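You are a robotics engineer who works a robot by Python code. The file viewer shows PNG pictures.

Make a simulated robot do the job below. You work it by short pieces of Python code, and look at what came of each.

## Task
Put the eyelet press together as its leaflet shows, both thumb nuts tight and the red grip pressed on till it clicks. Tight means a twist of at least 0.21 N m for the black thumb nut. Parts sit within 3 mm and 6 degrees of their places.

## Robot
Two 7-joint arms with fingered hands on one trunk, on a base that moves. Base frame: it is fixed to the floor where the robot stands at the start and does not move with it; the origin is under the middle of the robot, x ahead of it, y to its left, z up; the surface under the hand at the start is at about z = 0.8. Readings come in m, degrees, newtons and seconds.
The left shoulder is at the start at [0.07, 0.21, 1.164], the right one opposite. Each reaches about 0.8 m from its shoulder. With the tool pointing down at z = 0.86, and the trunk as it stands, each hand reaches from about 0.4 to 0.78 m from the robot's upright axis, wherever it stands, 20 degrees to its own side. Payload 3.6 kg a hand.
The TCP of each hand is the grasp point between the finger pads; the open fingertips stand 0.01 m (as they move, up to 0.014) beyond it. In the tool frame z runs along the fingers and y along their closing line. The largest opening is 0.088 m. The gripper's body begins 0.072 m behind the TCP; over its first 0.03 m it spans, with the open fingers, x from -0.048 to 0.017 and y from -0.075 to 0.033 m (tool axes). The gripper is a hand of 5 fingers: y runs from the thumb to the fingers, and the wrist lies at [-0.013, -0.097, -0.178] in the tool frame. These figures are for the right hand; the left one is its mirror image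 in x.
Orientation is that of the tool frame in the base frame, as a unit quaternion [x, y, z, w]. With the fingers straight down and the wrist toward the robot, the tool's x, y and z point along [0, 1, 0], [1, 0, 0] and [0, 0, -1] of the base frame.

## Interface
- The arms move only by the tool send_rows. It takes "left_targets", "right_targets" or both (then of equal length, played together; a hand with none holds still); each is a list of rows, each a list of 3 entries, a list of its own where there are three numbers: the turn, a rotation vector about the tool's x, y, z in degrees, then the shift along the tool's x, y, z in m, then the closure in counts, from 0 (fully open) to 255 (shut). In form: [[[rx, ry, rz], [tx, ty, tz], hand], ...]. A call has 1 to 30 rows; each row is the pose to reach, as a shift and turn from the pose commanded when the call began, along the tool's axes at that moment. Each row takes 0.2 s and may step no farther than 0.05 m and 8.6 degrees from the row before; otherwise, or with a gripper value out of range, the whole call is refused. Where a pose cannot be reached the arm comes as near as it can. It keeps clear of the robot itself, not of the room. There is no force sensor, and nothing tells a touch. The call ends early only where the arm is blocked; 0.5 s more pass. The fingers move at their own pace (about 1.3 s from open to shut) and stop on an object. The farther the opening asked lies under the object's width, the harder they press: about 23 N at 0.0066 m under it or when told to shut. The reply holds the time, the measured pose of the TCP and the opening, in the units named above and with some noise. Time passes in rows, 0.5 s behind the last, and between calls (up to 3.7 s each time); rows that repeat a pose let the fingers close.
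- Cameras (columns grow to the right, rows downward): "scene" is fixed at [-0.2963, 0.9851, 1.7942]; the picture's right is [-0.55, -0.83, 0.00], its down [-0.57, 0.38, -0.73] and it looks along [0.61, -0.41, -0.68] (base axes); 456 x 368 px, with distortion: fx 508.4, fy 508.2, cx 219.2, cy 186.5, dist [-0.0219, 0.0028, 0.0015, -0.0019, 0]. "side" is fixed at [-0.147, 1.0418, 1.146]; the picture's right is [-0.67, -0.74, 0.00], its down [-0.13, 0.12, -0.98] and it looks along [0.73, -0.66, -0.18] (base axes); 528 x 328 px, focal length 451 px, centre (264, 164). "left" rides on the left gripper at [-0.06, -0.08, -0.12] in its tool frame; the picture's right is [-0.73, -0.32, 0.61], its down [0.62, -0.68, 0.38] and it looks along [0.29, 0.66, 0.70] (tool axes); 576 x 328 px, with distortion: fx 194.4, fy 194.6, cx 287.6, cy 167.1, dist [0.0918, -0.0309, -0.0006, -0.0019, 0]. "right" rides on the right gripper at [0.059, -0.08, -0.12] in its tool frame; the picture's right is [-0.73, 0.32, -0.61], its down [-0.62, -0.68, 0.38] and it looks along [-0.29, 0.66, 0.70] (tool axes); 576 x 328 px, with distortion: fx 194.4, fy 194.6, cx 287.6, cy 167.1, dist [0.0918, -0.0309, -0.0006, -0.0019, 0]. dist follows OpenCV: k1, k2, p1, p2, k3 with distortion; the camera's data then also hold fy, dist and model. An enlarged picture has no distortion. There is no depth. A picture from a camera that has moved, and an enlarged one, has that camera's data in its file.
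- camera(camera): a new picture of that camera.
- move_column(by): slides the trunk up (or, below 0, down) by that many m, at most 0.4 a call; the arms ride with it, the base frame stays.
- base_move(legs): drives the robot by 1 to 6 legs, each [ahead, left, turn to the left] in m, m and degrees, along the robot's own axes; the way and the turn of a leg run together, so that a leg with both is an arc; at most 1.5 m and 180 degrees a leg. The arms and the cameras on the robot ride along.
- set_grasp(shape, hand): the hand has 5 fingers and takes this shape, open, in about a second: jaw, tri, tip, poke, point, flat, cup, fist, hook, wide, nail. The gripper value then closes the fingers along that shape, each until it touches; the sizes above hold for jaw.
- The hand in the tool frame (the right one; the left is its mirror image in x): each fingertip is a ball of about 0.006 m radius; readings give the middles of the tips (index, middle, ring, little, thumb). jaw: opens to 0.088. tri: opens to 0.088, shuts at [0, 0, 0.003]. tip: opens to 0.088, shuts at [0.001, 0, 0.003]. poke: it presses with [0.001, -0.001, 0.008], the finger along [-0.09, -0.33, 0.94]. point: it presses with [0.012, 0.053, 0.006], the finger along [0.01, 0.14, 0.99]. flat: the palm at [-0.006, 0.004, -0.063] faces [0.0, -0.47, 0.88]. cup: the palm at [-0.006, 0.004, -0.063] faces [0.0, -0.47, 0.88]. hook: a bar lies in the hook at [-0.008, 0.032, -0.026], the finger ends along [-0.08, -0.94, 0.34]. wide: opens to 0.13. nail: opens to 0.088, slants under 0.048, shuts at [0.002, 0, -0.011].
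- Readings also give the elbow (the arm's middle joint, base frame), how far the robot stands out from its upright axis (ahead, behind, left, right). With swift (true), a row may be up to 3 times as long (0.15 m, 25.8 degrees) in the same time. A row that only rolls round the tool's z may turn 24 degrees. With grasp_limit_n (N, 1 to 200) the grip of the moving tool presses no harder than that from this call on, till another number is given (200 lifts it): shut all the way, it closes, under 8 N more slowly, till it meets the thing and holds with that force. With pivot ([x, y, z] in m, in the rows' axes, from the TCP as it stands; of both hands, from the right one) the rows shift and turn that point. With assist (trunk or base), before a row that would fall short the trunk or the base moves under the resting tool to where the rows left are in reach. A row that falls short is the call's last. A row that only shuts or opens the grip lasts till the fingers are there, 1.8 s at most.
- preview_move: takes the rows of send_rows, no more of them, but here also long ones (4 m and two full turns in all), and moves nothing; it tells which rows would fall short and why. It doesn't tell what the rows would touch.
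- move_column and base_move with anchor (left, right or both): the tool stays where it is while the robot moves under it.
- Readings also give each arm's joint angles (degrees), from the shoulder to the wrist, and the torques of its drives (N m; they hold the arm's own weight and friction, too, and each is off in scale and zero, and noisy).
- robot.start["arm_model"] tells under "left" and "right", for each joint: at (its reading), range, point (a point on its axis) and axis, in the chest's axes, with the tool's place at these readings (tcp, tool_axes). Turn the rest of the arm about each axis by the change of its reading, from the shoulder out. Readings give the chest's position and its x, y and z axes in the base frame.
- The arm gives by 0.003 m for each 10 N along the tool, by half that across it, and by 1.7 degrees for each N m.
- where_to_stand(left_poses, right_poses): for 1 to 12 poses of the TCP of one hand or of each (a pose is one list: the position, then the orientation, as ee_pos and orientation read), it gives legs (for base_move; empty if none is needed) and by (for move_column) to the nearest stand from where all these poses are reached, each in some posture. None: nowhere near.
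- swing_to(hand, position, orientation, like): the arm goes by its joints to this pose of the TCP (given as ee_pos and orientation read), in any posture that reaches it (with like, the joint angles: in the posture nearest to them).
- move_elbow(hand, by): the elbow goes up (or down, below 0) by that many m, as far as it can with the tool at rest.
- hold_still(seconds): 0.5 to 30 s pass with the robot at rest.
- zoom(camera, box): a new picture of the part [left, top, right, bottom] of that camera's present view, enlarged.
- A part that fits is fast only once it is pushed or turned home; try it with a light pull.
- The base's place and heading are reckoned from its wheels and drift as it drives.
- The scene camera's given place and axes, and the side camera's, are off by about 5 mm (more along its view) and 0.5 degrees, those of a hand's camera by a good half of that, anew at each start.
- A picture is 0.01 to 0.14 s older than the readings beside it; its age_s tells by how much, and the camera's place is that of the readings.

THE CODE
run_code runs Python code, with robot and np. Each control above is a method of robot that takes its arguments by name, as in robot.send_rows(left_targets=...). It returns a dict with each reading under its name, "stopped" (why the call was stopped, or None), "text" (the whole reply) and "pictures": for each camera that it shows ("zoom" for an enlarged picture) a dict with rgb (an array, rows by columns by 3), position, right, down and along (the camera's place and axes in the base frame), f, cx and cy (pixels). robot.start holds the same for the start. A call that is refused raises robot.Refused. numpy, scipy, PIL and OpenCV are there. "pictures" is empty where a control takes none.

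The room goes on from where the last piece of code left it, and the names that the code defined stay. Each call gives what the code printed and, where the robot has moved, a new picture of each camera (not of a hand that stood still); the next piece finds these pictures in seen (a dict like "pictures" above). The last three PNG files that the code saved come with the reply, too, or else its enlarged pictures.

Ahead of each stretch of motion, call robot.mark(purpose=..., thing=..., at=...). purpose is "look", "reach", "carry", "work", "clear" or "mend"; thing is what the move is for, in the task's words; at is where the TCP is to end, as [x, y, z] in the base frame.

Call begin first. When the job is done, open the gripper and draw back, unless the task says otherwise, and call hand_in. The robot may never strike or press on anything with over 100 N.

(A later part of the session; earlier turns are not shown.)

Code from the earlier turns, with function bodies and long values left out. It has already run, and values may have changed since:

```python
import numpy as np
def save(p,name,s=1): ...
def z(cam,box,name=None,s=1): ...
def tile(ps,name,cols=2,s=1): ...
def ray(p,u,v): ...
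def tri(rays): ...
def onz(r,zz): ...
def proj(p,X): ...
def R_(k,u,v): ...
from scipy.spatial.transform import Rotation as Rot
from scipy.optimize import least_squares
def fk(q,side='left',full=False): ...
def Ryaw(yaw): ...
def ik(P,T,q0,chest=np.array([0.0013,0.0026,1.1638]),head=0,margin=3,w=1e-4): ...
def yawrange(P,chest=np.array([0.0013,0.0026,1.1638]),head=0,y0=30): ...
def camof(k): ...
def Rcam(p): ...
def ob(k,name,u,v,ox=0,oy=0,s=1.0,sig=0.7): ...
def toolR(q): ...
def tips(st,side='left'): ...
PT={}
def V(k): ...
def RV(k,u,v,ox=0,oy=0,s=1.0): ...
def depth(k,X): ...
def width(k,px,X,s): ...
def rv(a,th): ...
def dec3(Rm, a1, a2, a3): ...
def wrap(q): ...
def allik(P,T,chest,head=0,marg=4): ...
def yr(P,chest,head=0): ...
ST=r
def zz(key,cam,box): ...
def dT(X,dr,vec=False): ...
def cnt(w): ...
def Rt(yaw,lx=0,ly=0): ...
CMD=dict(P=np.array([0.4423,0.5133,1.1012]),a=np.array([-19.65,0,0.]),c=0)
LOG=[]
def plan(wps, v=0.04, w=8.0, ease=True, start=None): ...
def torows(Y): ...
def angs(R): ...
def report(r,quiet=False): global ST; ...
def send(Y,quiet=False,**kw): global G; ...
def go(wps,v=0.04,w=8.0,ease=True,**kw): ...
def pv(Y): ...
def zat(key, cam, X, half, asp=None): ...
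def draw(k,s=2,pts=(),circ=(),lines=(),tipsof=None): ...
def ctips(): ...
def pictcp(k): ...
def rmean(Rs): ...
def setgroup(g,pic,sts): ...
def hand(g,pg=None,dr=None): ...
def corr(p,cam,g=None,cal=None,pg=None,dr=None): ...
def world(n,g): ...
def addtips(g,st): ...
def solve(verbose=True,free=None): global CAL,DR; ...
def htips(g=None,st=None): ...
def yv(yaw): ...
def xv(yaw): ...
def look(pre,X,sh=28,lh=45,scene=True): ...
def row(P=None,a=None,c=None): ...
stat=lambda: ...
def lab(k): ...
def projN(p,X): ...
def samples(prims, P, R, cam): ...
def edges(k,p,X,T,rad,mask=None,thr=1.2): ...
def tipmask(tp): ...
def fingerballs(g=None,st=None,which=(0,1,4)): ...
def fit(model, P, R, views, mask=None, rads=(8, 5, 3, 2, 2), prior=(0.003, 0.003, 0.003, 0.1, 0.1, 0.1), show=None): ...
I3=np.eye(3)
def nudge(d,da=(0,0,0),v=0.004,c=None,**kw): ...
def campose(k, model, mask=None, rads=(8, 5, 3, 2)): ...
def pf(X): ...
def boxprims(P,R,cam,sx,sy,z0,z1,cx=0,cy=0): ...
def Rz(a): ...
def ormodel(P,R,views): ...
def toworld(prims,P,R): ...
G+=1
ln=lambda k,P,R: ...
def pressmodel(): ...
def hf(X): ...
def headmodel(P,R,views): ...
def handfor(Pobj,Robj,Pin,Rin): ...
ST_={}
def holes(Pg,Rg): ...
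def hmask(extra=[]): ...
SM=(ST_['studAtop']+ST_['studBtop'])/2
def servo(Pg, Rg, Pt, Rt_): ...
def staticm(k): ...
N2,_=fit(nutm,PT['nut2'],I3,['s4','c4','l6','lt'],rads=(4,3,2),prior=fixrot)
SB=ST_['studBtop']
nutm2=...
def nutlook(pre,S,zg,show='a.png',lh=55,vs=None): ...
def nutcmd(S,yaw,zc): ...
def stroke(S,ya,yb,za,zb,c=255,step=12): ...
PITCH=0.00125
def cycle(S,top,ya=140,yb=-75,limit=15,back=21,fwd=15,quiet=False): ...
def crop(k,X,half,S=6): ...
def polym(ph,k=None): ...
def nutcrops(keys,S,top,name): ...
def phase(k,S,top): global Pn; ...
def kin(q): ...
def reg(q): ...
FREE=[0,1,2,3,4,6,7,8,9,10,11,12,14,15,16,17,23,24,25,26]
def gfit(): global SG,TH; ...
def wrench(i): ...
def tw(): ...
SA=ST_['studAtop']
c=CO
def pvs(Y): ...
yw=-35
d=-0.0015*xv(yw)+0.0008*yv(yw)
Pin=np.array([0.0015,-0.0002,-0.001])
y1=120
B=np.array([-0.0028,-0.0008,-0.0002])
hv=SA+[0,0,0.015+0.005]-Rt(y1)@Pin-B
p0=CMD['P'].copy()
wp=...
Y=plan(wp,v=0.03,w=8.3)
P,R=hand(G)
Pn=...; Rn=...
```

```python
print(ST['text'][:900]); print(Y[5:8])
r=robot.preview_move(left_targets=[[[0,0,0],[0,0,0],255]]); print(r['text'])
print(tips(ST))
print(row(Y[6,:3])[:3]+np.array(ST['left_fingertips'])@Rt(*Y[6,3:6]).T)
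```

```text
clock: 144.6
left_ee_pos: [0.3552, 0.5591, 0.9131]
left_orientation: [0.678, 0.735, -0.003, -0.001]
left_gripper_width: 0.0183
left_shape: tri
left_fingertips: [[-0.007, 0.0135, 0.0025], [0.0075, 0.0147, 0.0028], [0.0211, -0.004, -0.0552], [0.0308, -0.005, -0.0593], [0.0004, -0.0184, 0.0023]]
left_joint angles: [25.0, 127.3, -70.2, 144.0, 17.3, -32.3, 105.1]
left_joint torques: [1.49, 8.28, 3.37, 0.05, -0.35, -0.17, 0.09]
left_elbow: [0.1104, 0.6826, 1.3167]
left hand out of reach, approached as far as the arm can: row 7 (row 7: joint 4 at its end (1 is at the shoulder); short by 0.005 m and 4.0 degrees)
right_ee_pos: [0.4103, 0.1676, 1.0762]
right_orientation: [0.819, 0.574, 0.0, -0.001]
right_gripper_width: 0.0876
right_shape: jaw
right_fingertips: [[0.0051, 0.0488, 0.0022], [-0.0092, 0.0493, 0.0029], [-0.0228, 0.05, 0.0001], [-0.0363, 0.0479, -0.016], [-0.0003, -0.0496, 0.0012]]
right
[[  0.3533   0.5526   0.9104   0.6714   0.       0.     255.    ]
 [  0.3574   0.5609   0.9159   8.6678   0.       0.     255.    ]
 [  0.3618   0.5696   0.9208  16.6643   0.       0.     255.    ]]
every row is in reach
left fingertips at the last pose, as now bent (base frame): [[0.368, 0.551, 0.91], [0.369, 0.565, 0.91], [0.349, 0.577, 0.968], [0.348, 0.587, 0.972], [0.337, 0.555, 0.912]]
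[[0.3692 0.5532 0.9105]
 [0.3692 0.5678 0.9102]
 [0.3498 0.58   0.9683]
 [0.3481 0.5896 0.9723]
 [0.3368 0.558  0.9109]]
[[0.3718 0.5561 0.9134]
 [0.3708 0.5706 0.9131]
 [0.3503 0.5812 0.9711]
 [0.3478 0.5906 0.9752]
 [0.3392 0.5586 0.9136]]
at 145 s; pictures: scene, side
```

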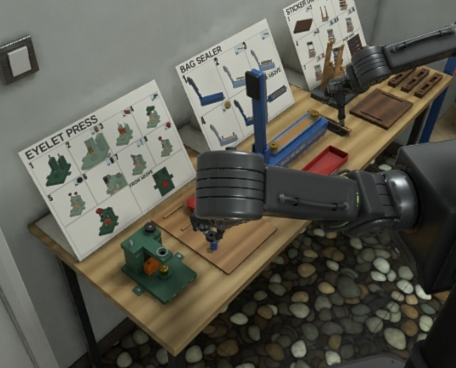

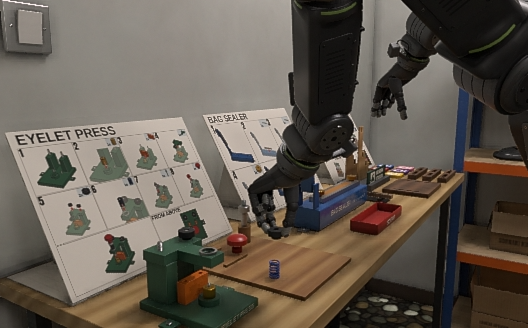

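```python
def sync():
    rs=np.random.RandomState(0); data=[]
    for i in range(14):
        t=np.array([rs.uniform(-.12,.12),rs.uniform(0.03,.18),rs.uniform(-.1,.03)])
        r=robot.preview_move(left_targets=[[[0,0,0],[float(a) for a in t],CMD['c']]])
        if 'every row' in r['text']: data.append((t,np.array(r['left fingertips at the last pose, as now bent (base frame)'])))
    ft=np.array(ST['left_fingertips']); y0=np.degrees(np.arctan2(*toolR(ST['left_orientation'])[[1,0],1]))
    s=least_squares(lambda x:np.concatenate([(x[:3]+(ft+t)@Rt(*x[3:]).T-d).ravel() for t,d in data]),np.r_[ST['left_ee_pos'],y0,0,0])
    print(len(data),s.x,s.fun.std()); CMD['P']=s.x[:3].copy(); CMD['a']=s.x[3:].copy()
FREE.pop(); sync(); print(np.array(ST['left_ee_pos'])-CMD['P'])
B=np.array([-0.0003,0.0003,-0.0012])
hv=SA+[0,0,0.015+0.005]-Rt(y1)@Pin-B; p0=CMD['P'].copy()
wp=[(p0+[0.035,0.05,0.028],[25,0,0],255),(hv+[-0.02,-0.035,0.022],[90,0,0],255),(hv+[0,0,0.012],[y1-3,0,0],255),(hv,[y1,0,0],255)]
Y=plan(wp,v=0.03,w=8.3); print(len(Y),pvs(Y))
```

```text
13 [ 0.3549  0.5564  0.9133  4.4814  0.2087 -0.2447] 0.0004005395754252011
[ 0.0003  0.0027 -0.0002]
16 every row is in reach
at 145 s; pictures: scene, side
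```

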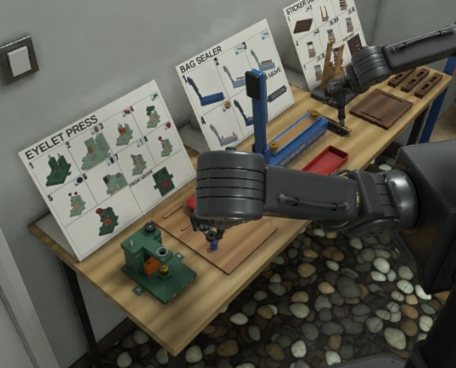

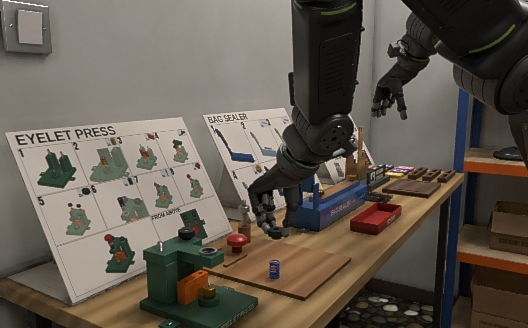

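```python
_send0=send
def send(Y,quiet=False,**kw):
    t=pvs(np.atleast_2d(Y)); assert 'every row is in reach' in t,t
    r=_send0(Y,quiet,**kw); assert 'out of reach' not in r['text'],r['text']
    return r
r=send(Y); FREE.append(len(LOG)-1)
look('at',SA+[0,0,0.012],sh=28,lh=55); zat('atw','left',SA,140)
print(hand(G)[0]-CMD['P'])
P,R=hand(G); Pn=P+R@Pin
Pn,Rn=fit(nutm2,Pn,I3,['atl','ats','atc'],hmask([(P+R@np.array([x,y,-0.033]),0.009) for x in (0.022,0.036) for y in (0.0,0.012,0.026)]),rads=(6,4,3,2),show='b.png',prior=(.003,.003,.003,.04,.04,1e-4))
print(R.T@(Pn-P),Rn[:,2],'foot - stud',(Pn+Rn@[0,0,-0.0152]-SA)*1000)
tile([draw(k,1.5,pts=[SA,SB,PT['tabL'],PT['tabR'],PT['baseFR'],PT['baseBL']]) for k in ('atl','atw')],'a.png',2)
```

```text
t 148.3 stop None cmd [0.4426 0.7217 0.9283] [120.   0.   0.] err mm [-0.6  0.8 -0.6] rot err [-0.17  0.19 -0.13] w 0.0183
  q [-27.1, 126.2, -23.5, 92.3, 103.2, -69.2, 141.6] tau [7.07, 10.34, 2.45, -2.88, -0.41, -0.32, 0.07] chest [-0.055, 0.2421, 1.1641]
  tips [-0.0087, 0.0132, 0.0028] [0.0075, 0.0147, 0.0028] [-0.0009, -0.0171, 0.0026]
[-0.001   0.0009 -0.0013]
   atl n 62 inl 40 med 0.6
   ats n 70 inl 56 med 0.44
   atc n 6 inl 6 med 0.34
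[ 0.0015 -0.0006 -0.0015] [-0.0424 -0.0199  0.9989] foot - stud [0.1867 0.5978 5.3031]
at 148 s; pictures: scene, left, side, b.png, a.png
```

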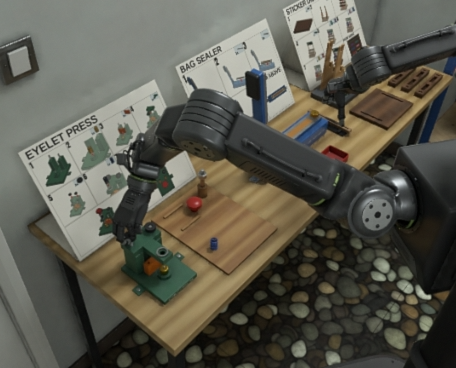

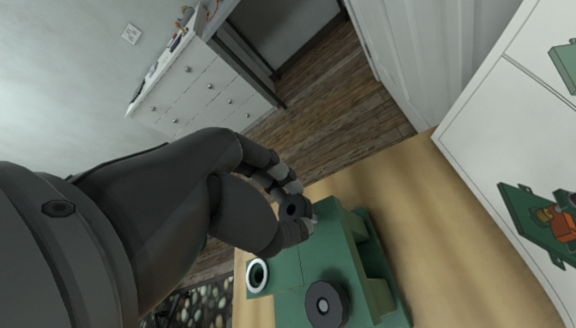

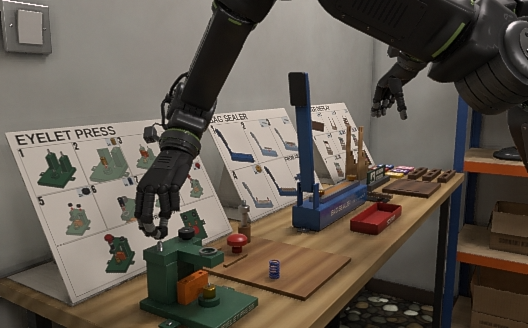

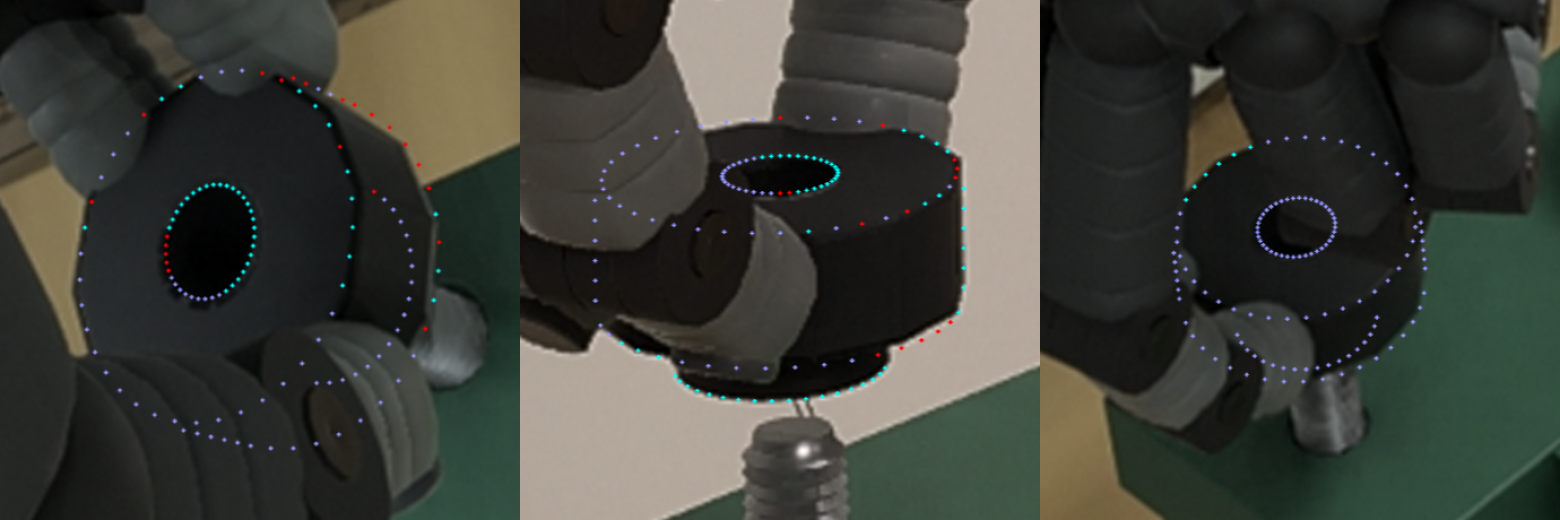

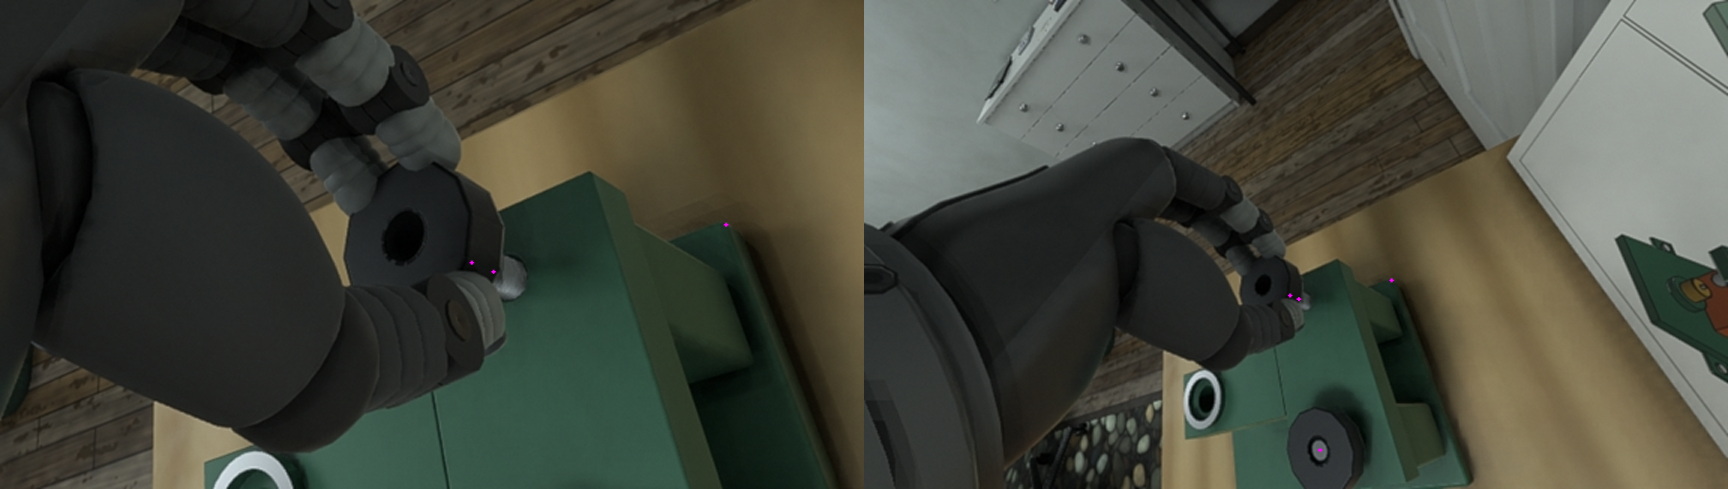

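```python
p0=CMD['P'].copy(); d=np.array([-0.0001,-0.0005,0])
r=send(np.array([row(p0+d+[0,0,-h]) for h in (0.002,0.0045,0.0065,0.009)])); tw()
Pn,Rn=nutlook('au',SA,Pn[2]-0.008)
```

```text
t 149.5 stop None cmd [0.4425 0.7212 0.9193] [120.   0.   0.] err mm [-1.4 -0.5 -0.2] rot err [-0.14  0.08 -0.02] w 0.0177
  q [-28.5, 125.5, -22.8, 92.2, 102.5, -68.6, 142.5] tau [6.38, 10.09, 2.67, -2.83, -0.29, -0.34, 0.04] chest [-0.0551, 0.242, 1.1641]
  tips [-0.0087, 0.0132, 0.0028] [0.0075, 0.0147, 0.0028] [-0.0009, -0.0171, 0.0026]
  F [-0.  -0.2 -0.8] Tz -0.0 +- 0.05
   aus n 67 inl 54 med 0.29
nut top [0.4412 0.7199 0.9198] tilt [-0.0472 -0.0141] foot-stud mm [ 0.8195 -0.9563 -3.5017] hand-cmd [-0.0019  0.0003 -0.0005]
at 149 s; pictures: scene, left, side, a.png
```

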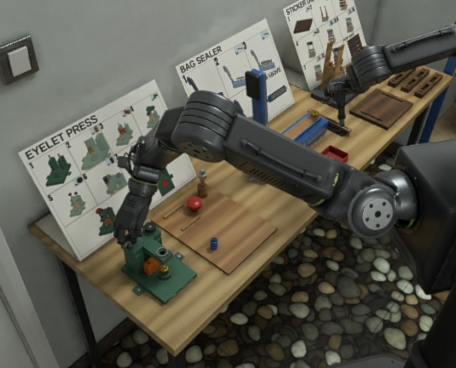

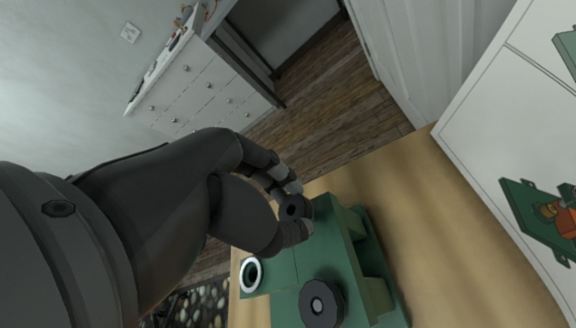

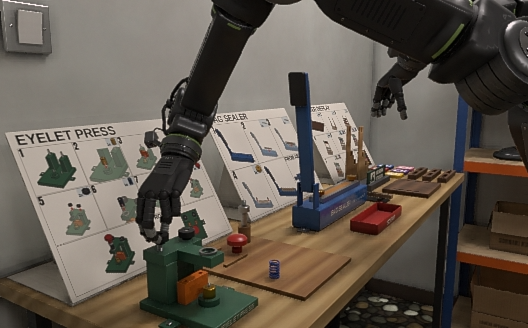

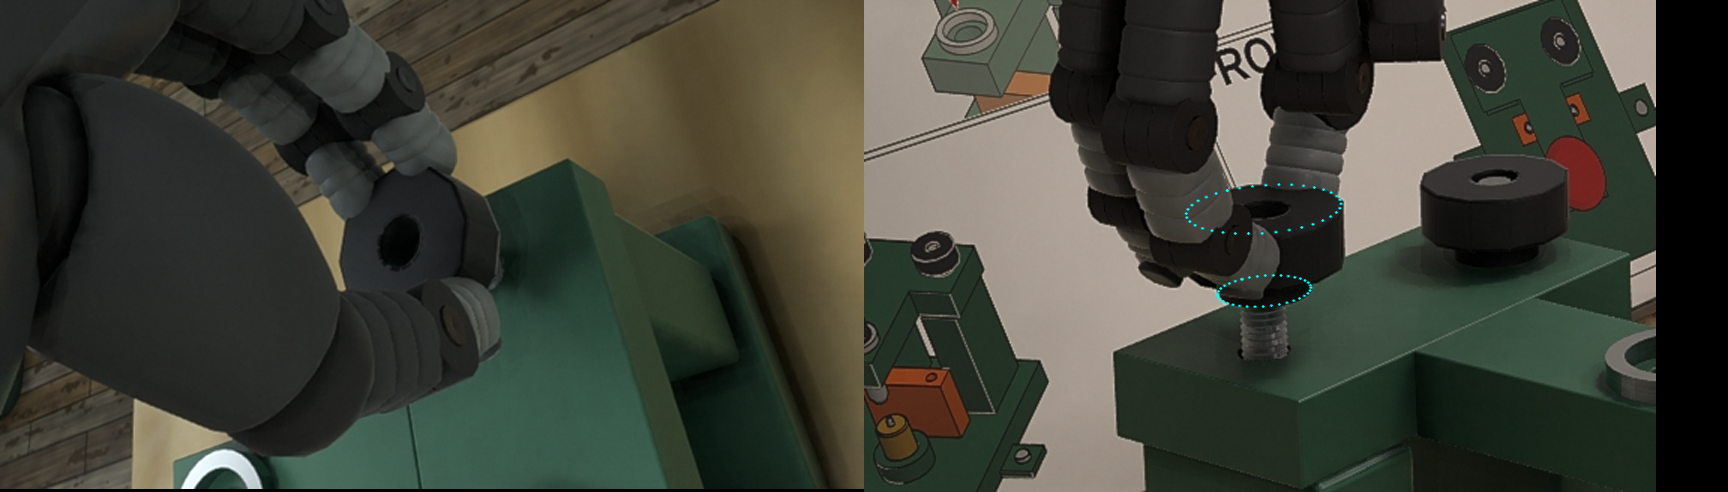

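```python
PinN=np.array([0.0012,-0.0006,0]); Bn=np.array([-0.0006,0.0007,0])
z0=CMD['P'][2]; pc=nutcmd(SA,120,z0); print(pc-CMD['P'])
robot.mark(purpose="work",thing="second thumb nut",at=[SA[0],SA[1],0.907])
Y=np.array([row(CMD['P']+(pc-CMD['P'])*min(1,h/0.005)-[0,0,h]) for h in (0.0025,0.005,0.0072)])
r=send(Y); tw(); Pn,Rn=nutlook('av',SA,Pn[2]-0.0058,show='b.png')
if Pn[2]<0.9150:
    z0=CMD['P'][2]
    r=send(stroke(SA,120,-65,z0-0.0004,z0-0.0012,255,12)); tw(); Pn,Rn=nutlook('aw',SA,Pn[2]-0.0007); print([l for l in ST['text'].split('\n') if 'allow' in l])
```

```text
[-0.0001  0.0003  0.    ]
t 150.4 stop None cmd [0.4424 0.7215 0.9121] [120.   0.   0.] err mm [-0.6  1.8  0.7] rot err [-0.25  0.05 -0.02] w 0.0177
  q [-29.8, 124.9, -21.9, 91.6, 102.1, -68.3, 142.8] tau [5.98, 9.14, 3.09, -2.19, 0.06, -0.11, -0.07] chest [-0.0555, 0.2419, 1.1642]
  tips [-0.0087, 0.0132, 0.0028] [0.0075, 0.0147, 0.0028] [-0.0009, -0.0171, 0.0026]
  F [ 0.5 -1.8 -2.5] Tz -0.04 +- 0.05
   avs n 66 inl 55 med 0.28
nut top [0.4411 0.7208 0.9142] tilt [-0.0271 -0.0132] foot-stud mm [ 0.3859 -0.0851 -9.1131] hand-cmd [-0.0007  0.0014  0.0004]
Traceback (most recent call last):
  File "code77", line 9, in <module>
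    r=send(stroke(SA,120,-65,z0-0.0004,z0-0.0012,255,12)); tw(); Pn,Rn=nutlook('aw',SA,Pn[2]-0.0007); print([l for l in ST['text'].split('\n') if 'allow' in l])
  File "code75", line 4, in send
    t=pvs(np.atleast_2d(Y)); assert 'every row is in reach' in t,t
                                    ^^^^^^^^^^^^^^^^^^^^^^^^^^^^
AssertionError: left hand would fall short: row 17 (row 17: joint 5, 6 at its end (1 is at the shoulder); short by 0.002 m and 119.0 degrees; another posture of the arm reaches the last pose; with assist the robot looks for a place from which the rows are in reach)
at 150 s; pictures: scene, left, side, b.png
```

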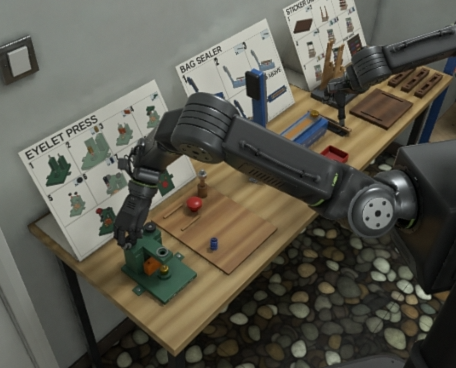

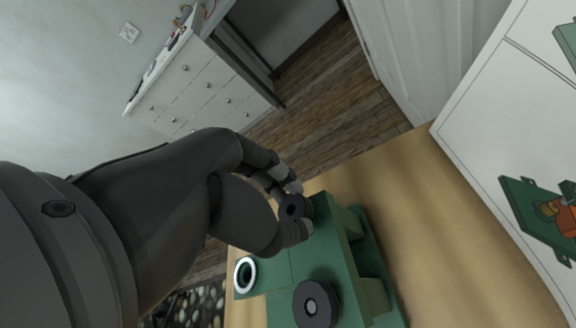

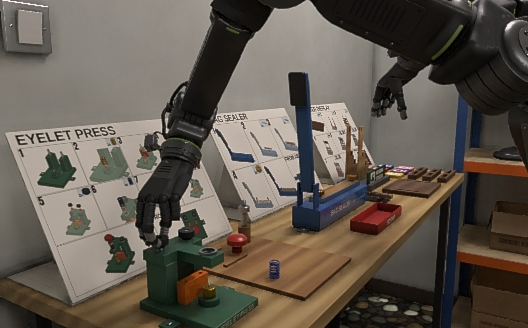

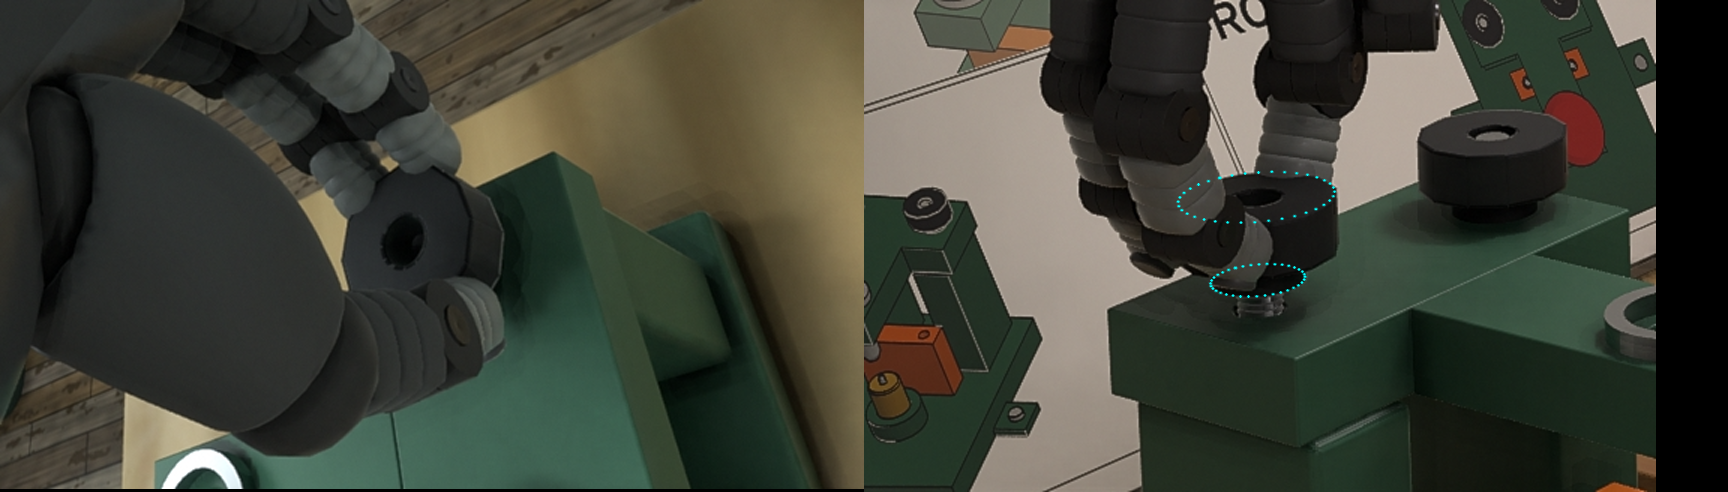

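```python
def torows(Y):
    R0=Rt(*CMD['a']); rows=[]; prev=np.zeros(3)
    for y in Y:
        v=np.degrees(Rot.from_matrix(R0.T@Rt(*y[3:6])).as_rotvec()); n=np.linalg.norm(v)
        if n>1e-6:
            alt=v*(1-360/n)
            if np.linalg.norm(alt-prev)<np.linalg.norm(v-prev): v=alt
        prev=v
        rows.append([[float(round(a,3)) for a in v],[float(round(a,5)) for a in R0.T@(y[:3]-CMD['P'])],int(round(y[6]))])
    return rows
z0=CMD['P'][2]
r=send(stroke(SA,120,-65,z0-0.0004,z0-0.0012,255,12)); tw(); Pn,Rn=nutlook('aw',SA,Pn[2]-0.0007); print([l for l in ST['text'].split('\n') if 'allow' in l])
```

```text
t 154.2 stop None cmd [0.4409 0.7193 0.9109] [-65.   0.   0.] err mm [-1.5  0.1  3. ] rot err [ 0.07 -0.34 -0.07] w 0.0166
  q [16.0, 106.9, -59.5, 71.0, -13.4, 62.8, 73.0] tau [2.22, 13.69, 4.03, -3.57, 0.04, -0.4, -0.13] chest [-0.055, 0.2431, 1.1638]
  tips [-0.0077, 0.0122, 0.0027] [0.0071, 0.0147, 0.0033] [-0.001, -0.0169, 0.0036]
  F [ 1.   2.6 -2.1] Tz -0.1 +- 0.05
   aws n 62 inl 51 med 0.43
nut top [0.4411 0.721  0.9135] tilt [-0.0226 -0.0143] foot-stud mm [ 0.3593  0.1565 -9.8262] hand-cmd [-0.0018  0.0001  0.0019]
["left joints allow a turn about the tool's z of: [20.0, -240.0]"]
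at 154 s; pictures: scene, left, side, a.png
```

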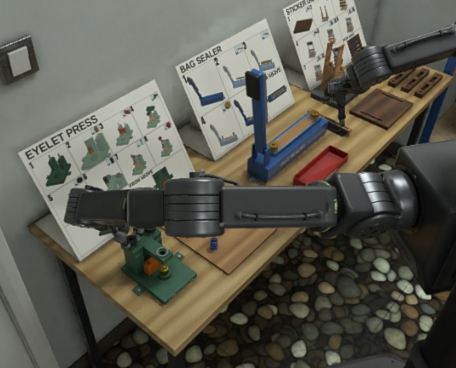

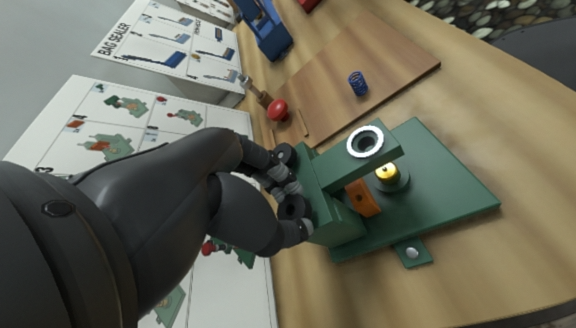

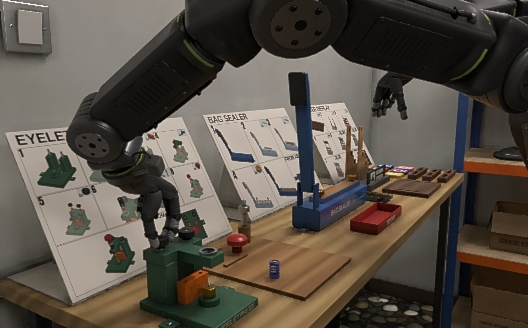

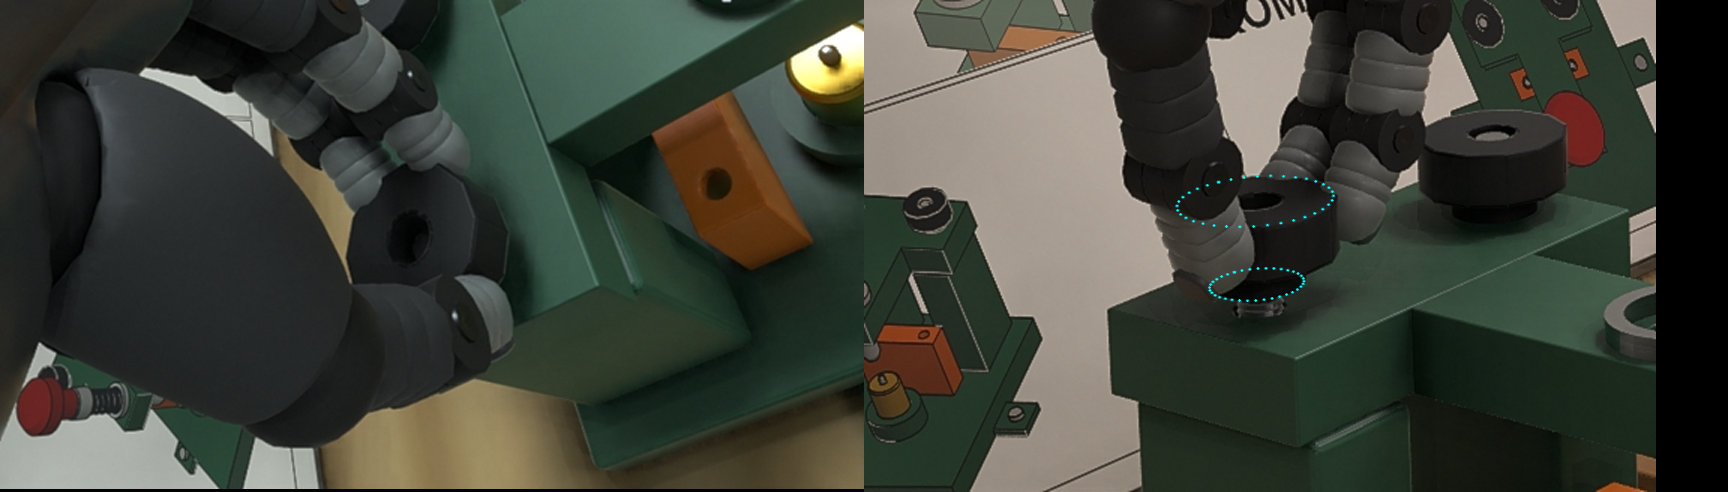

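```python
CO=cnt(0.039)
def cycle(S,top,ya=148,yb=-70,limit=15,back=21,fwd=15,quiet=True):
    zc=top-0.0027; zb=zc-PITCH*(ya-yb)/360
    Y=np.vstack([row(c=CO),stroke(S,CMD['a'][0],ya,CMD['P'][2],zc,CO,back)]); Y=np.vstack([Y,row(Y[-1,:3],[ya],255)])
    Y2=stroke(S,ya,yb,zc,zb,255,fwd)
    if len(Y)+len(Y2)<=30: return send(np.vstack([Y,Y2]),grasp_limit_n=limit,quiet=quiet)
    send(Y,grasp_limit_n=limit,quiet=True); return send(Y2,quiet=quiet)
for i in range(5):
    t0=Pn[2]; r=cycle(SA,t0); print(r['clock'],r['left_gripper_width']); tw(); Pn,Rn=nutlook('ax%d'%i,SA,t0-0.00075)
    if not 0.0004<t0-Pn[2]<0.0011 or Pn[2]<0.9099: break
```

```text
163.1 0.0178
  F [-2.5 -1.8  2.7] Tz -0.09 +- 0.05
   ax0s n 88 inl 75 med 0.43
nut top [0.4413 0.7208 0.9127] tilt [-0.0037 -0.0017] foot-stud mm [  0.2461  -0.2663 -10.6356] hand-cmd [ 0.0011  0.0007 -0.0012]
171.8 0.0176
  F [2.2 1.8 1.4] Tz -0.11 +- 0.05
   ax1s n 74 inl 64 med 0.28
nut top [0.4411 0.7209 0.912 ] tilt [-0.0065 -0.0042] foot-stud mm [  0.1224  -0.0647 -11.3246] hand-cmd [-0.0024 -0.0001 -0.0005]
180.5 0.0153
  F [0.9 2.4 0.4] Tz -0.07 +- 0.05
   ax2s n 71 inl 59 med 0.38
nut top [0.4412 0.7209 0.9112] tilt [-0.0035 -0.001 ] foot-stud mm [  0.1989  -0.1262 -12.0968] hand-cmd [-0.003   0.0004 -0.0007]
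189.2 0.016
  F [-0.1  2.8  2.4] Tz -0.1 +- 0.05
   ax3s n 70 inl 58 med 0.27
nut top [0.4412 0.7209 0.9105] tilt [-0.0074 -0.0138] foot-stud mm [  0.2271   0.0041 -12.7689] hand-cmd [-0.0024  0.0001 -0.0002]
198.0 0.017
  F [2.4 1.5 1.4] Tz -0.12 +- 0.05
   ax4s n 73 inl 55 med 0.48
nut top [0.4413 0.7209 0.9097] tilt [-0.0101 -0.0043] foot-stud mm [  0.3196  -0.1378 -13.6361] hand-cmd [-0.0034  0.0006 -0.    ]
at 198 s; pictures: scene, left, side, a.png
```

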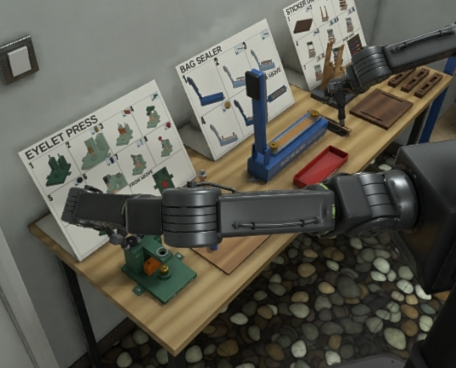

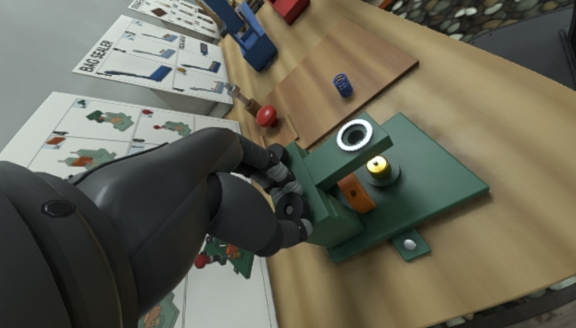

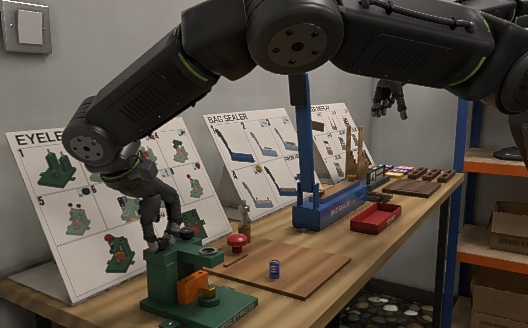

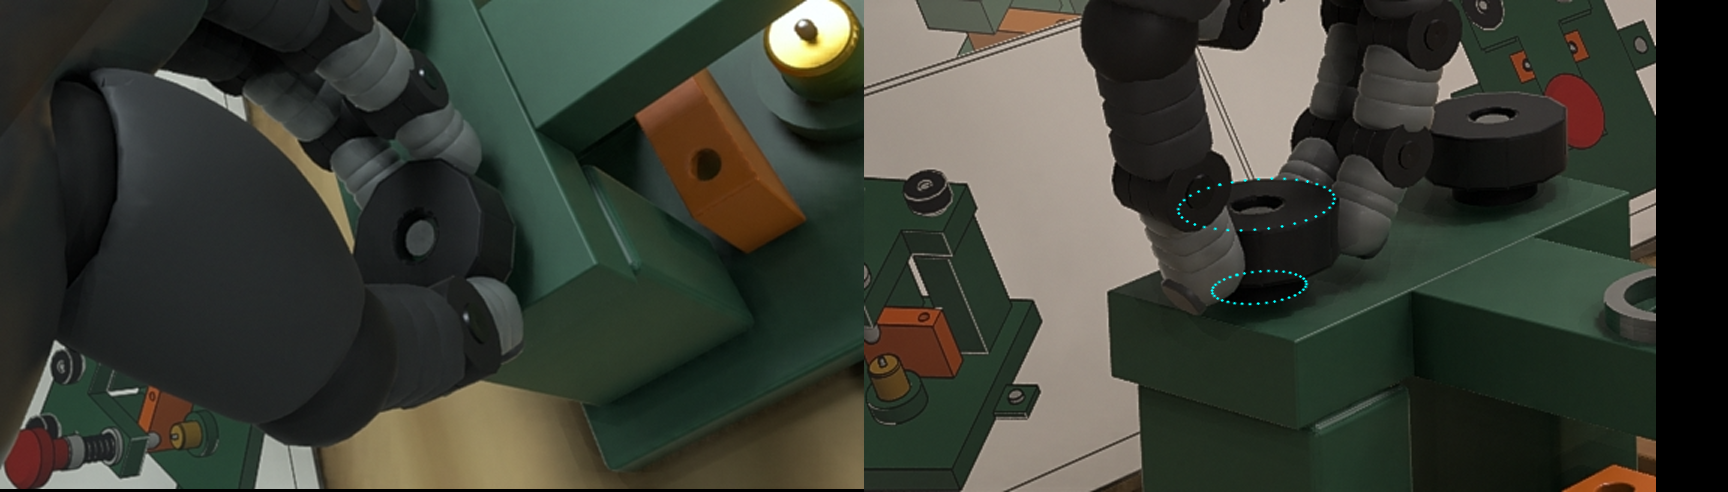

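```python
top=Pn[2]; zc=top-0.0028
Y=np.vstack([row(c=CO),stroke(SA,CMD['a'][0],148,CMD['P'][2],zc,CO,21)]); Y=np.vstack([Y,row(Y[-1,:3],[148],255)])
r=send(Y,grasp_limit_n=200); tw(); look('ay',np.r_[SA[:2],0.901],sh=28,lh=55,scene=False)
r=send(stroke(SA,148,0,zc,zc-0.0004,255,13)); tw(); look('az',np.r_[SA[:2],0.901],sh=28,lh=55,scene=False)
nutcrops(['ayl','azl','ays','azs'],SA,0.9093,'a.png')
```

```text
t 204.2 stop None cmd [0.4418 0.7217 0.9069] [148.   0.   0.] err mm [ 1.1  0.2 -0.7] rot err [-0.51 -0.02  0.1 ] w 0.0177
  q [-45.5, 130.4, -20.5, 76.7, 130.5, -72.5, 148.0] tau [8.46, 8.78, 0.64, -2.67, -0.17, -0.81, 0.0] chest [-0.0544, 0.2435, 1.166]
  tips [-0.0071, 0.0148, 0.0024] [0.0079, 0.0165, 0.004] [-0.0008, -0.0172, 0.0035]
  F [-1.9 -1.7  0.5] Tz -0.03 +- 0.05
t 207.6 stop None cmd [0.4423 0.7192 0.9065] [0. 0. 0.] err mm [-0.7 -0.1  0.9] rot err [-0.08 -0.08 -0.16] w 0.0153
  q [13.5, 121.9, -68.1, 103.0, 8.9, 4.8, 108.9] tau [2.45, 13.0, 3.87, -2.87, 0.12, -0.45, 0.03] chest [-0.0551, 0.2411, 1.1647]
  tips [-0.0068, 0.0133, 0.0034] [0.0068, 0.0151, 0.0042] [-0.0003, -0.017, 0.0027]
  F [ 0.9  1.  -0.3] Tz 0.06 +- 0.05
at 208 s; pictures: scene, left, side, a.png
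```

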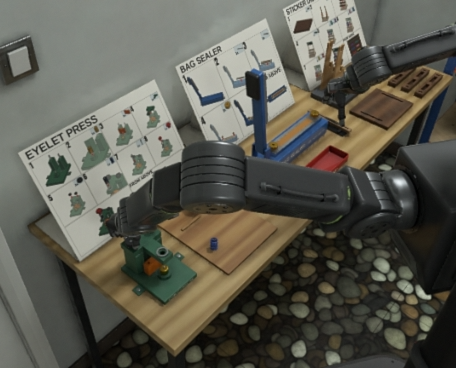

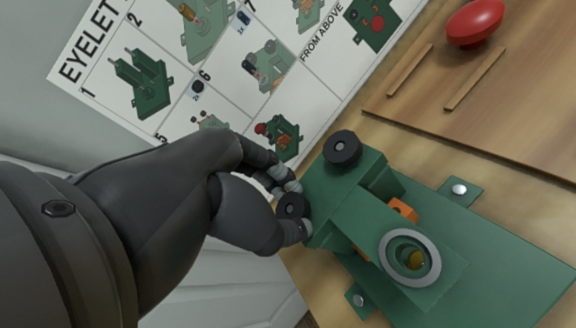

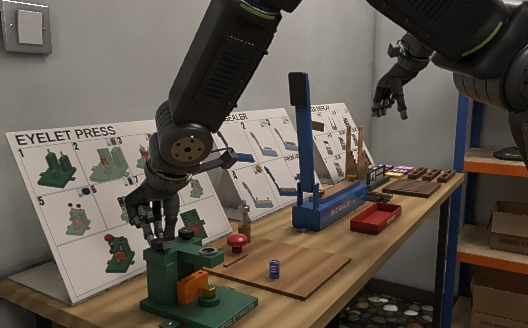

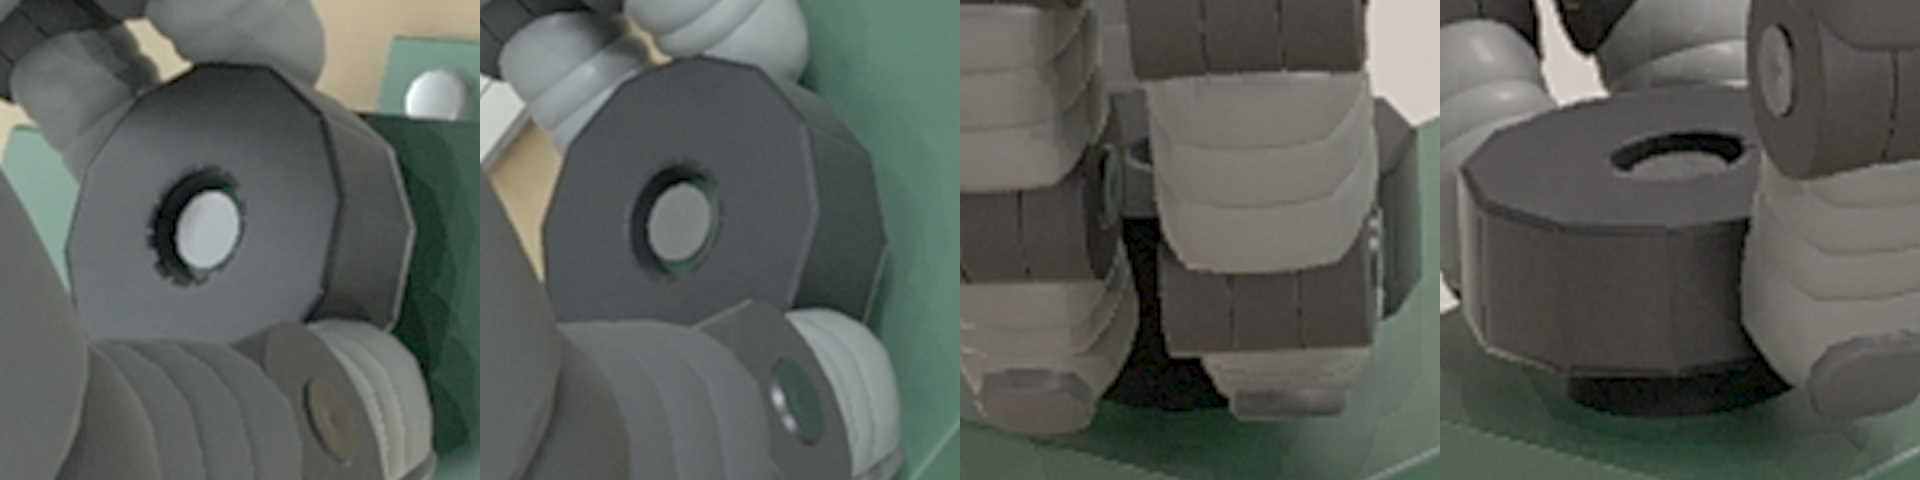

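```python
zc=CMD['P'][2]
r=send(stroke(SA,0,-70,zc,zc-0.0002,255,12)); tw(); look('ba',np.r_[SA[:2],0.901],sh=28,lh=55,scene=False)
nutcrops(['azl','bal','ax4s','bas'],SA,0.9093,'a.png')
```

```text
t 209.7 stop None cmd [0.4408 0.7194 0.9063] [-70.   0.   0.] err mm [ 0.   1.7 -0.2] rot err [ 0.06 -0.34 -0.39] w 0.0154
  q [21.8, 103.7, -60.7, 68.3, -20.0, 66.9, 72.6] tau [3.46, 15.49, 5.45, -3.2, 0.75, -0.02, -0.14] chest [-0.0546, 0.244, 1.1645]
  tips [-0.0077, 0.0125, 0.0034] [0.0079, 0.0138, 0.0034] [-0.0031, -0.0166, 0.0032]
  F [1.2 1.3 3.1] Tz -0.13 +- 0.05
at 210 s; pictures: scene, left, side, a.png
```

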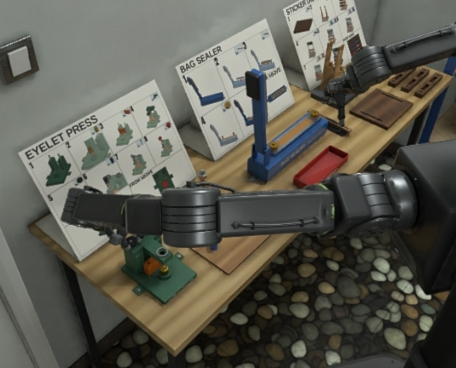

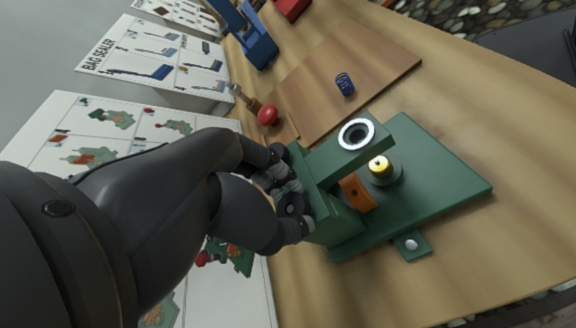

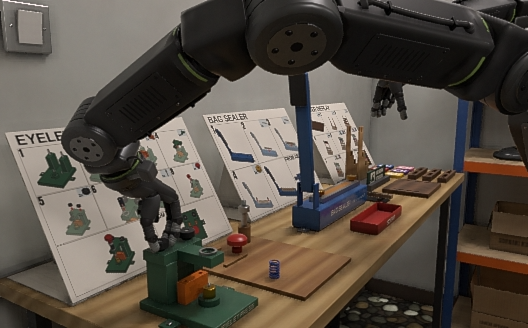

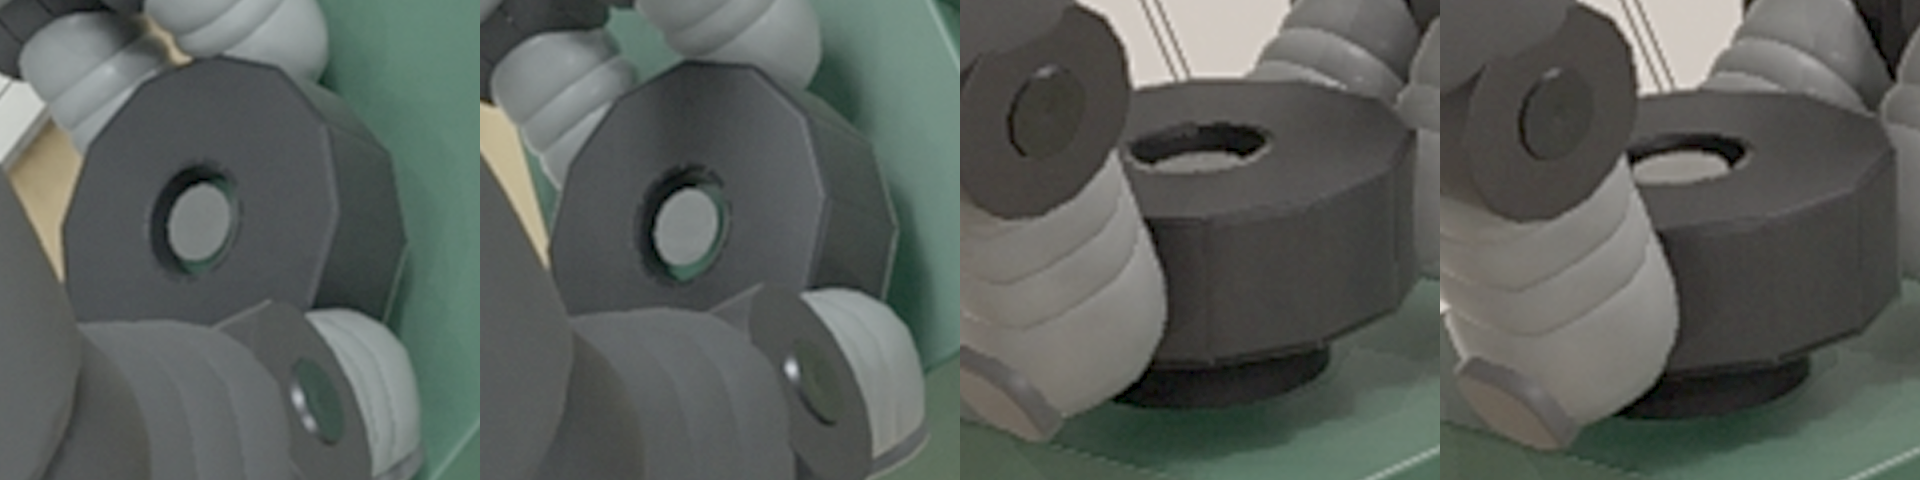

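```python
zc=0.9064
Y=np.vstack([row(c=CO),stroke(SA,CMD['a'][0],75,CMD['P'][2],zc,CO,21)]); Y=np.vstack([Y,row(Y[-1,:3],[75],255)])
r=send(Y,grasp_limit_n=200); tw(); look('bb',np.r_[SA[:2],0.901],sh=28,lh=55,scene=False)
r=send(stroke(SA,75,50,zc,zc,255,10)); tw(); look('bc',np.r_[SA[:2],0.901],sh=28,lh=55,scene=False)
r=send(stroke(SA,50,25,zc,zc,255,10)); tw(); look('bd',np.r_[SA[:2],0.901],sh=28,lh=55,scene=False)
nutcrops(['bas','bbs','bcs','bds','bal','bbl','bcl','bdl'],SA,0.9093,'a.png')
```

```text
t 214.7 stop None cmd [0.443  0.7206 0.9064] [75.  0.  0.] err mm [-0.4  1.3  0.2] rot err [-0.08  0.24 -0.05] w 0.0192
  q [-24.3, 134.1, -39.1, 108.9, 71.8, -36.4, 135.7] tau [5.59, 10.43, 1.21, -3.01, -0.11, -0.5, 0.01] chest [-0.0545, 0.2416, 1.1655]
  tips [-0.007, 0.0141, 0.0033] [0.0068, 0.0147, 0.0037] [-0.0011, -0.0166, 0.002]
  F [-1.  -0.5  1.2] Tz 0.04 +- 0.05
t 216.2 stop None cmd [0.443  0.72   0.9064] [50.  0.  0.] err mm [-0.6  0.7 -0.3] rot err [ 0.04  0.11 -0.12] w 0.0175
  q [-13.4, 130.5, -48.6, 112.3, 45.0, -26.9, 132.1] tau [5.86, 10.97, 3.38, -1.97, -0.49, 0.34, -0.07] chest [-0.0551, 0.2417, 1.1646]
  tips [-0.0073, 0.0151, 0.0037] [0.0093, 0.0139, 0.0028] [-0.0049, -0.0162, 0.0017]
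  F [ 1.5 -2.5  1.1] Tz -0.27 +- 0.05
t 217.6 stop None cmd [0.4428 0.7195 0.9064] [25.  0.  0.] err mm [-0.4  0.2  1.6] rot err [ 0.25  0.39 -0.73] w 0.0168
  q [-0.2, 126.5, -58.9, 110.5, 24.3, -14.4, 122.3] tau [4.43, 12.44, 3.91, -2.69, -0.54, 0.21, -0.25] chest [-0.0546, 0.2416, 1.1646]
  tips [-0.0076, 0.0143, 0.0032] [0.0093, 0.0139, 0.0028] [-0.004, -0.0164, 0.0026]
  F [ 0.9 -0.9  2. ] Tz -0.48 +- 0.05
at 218 s; pictures: scene, left, side, a.png
```

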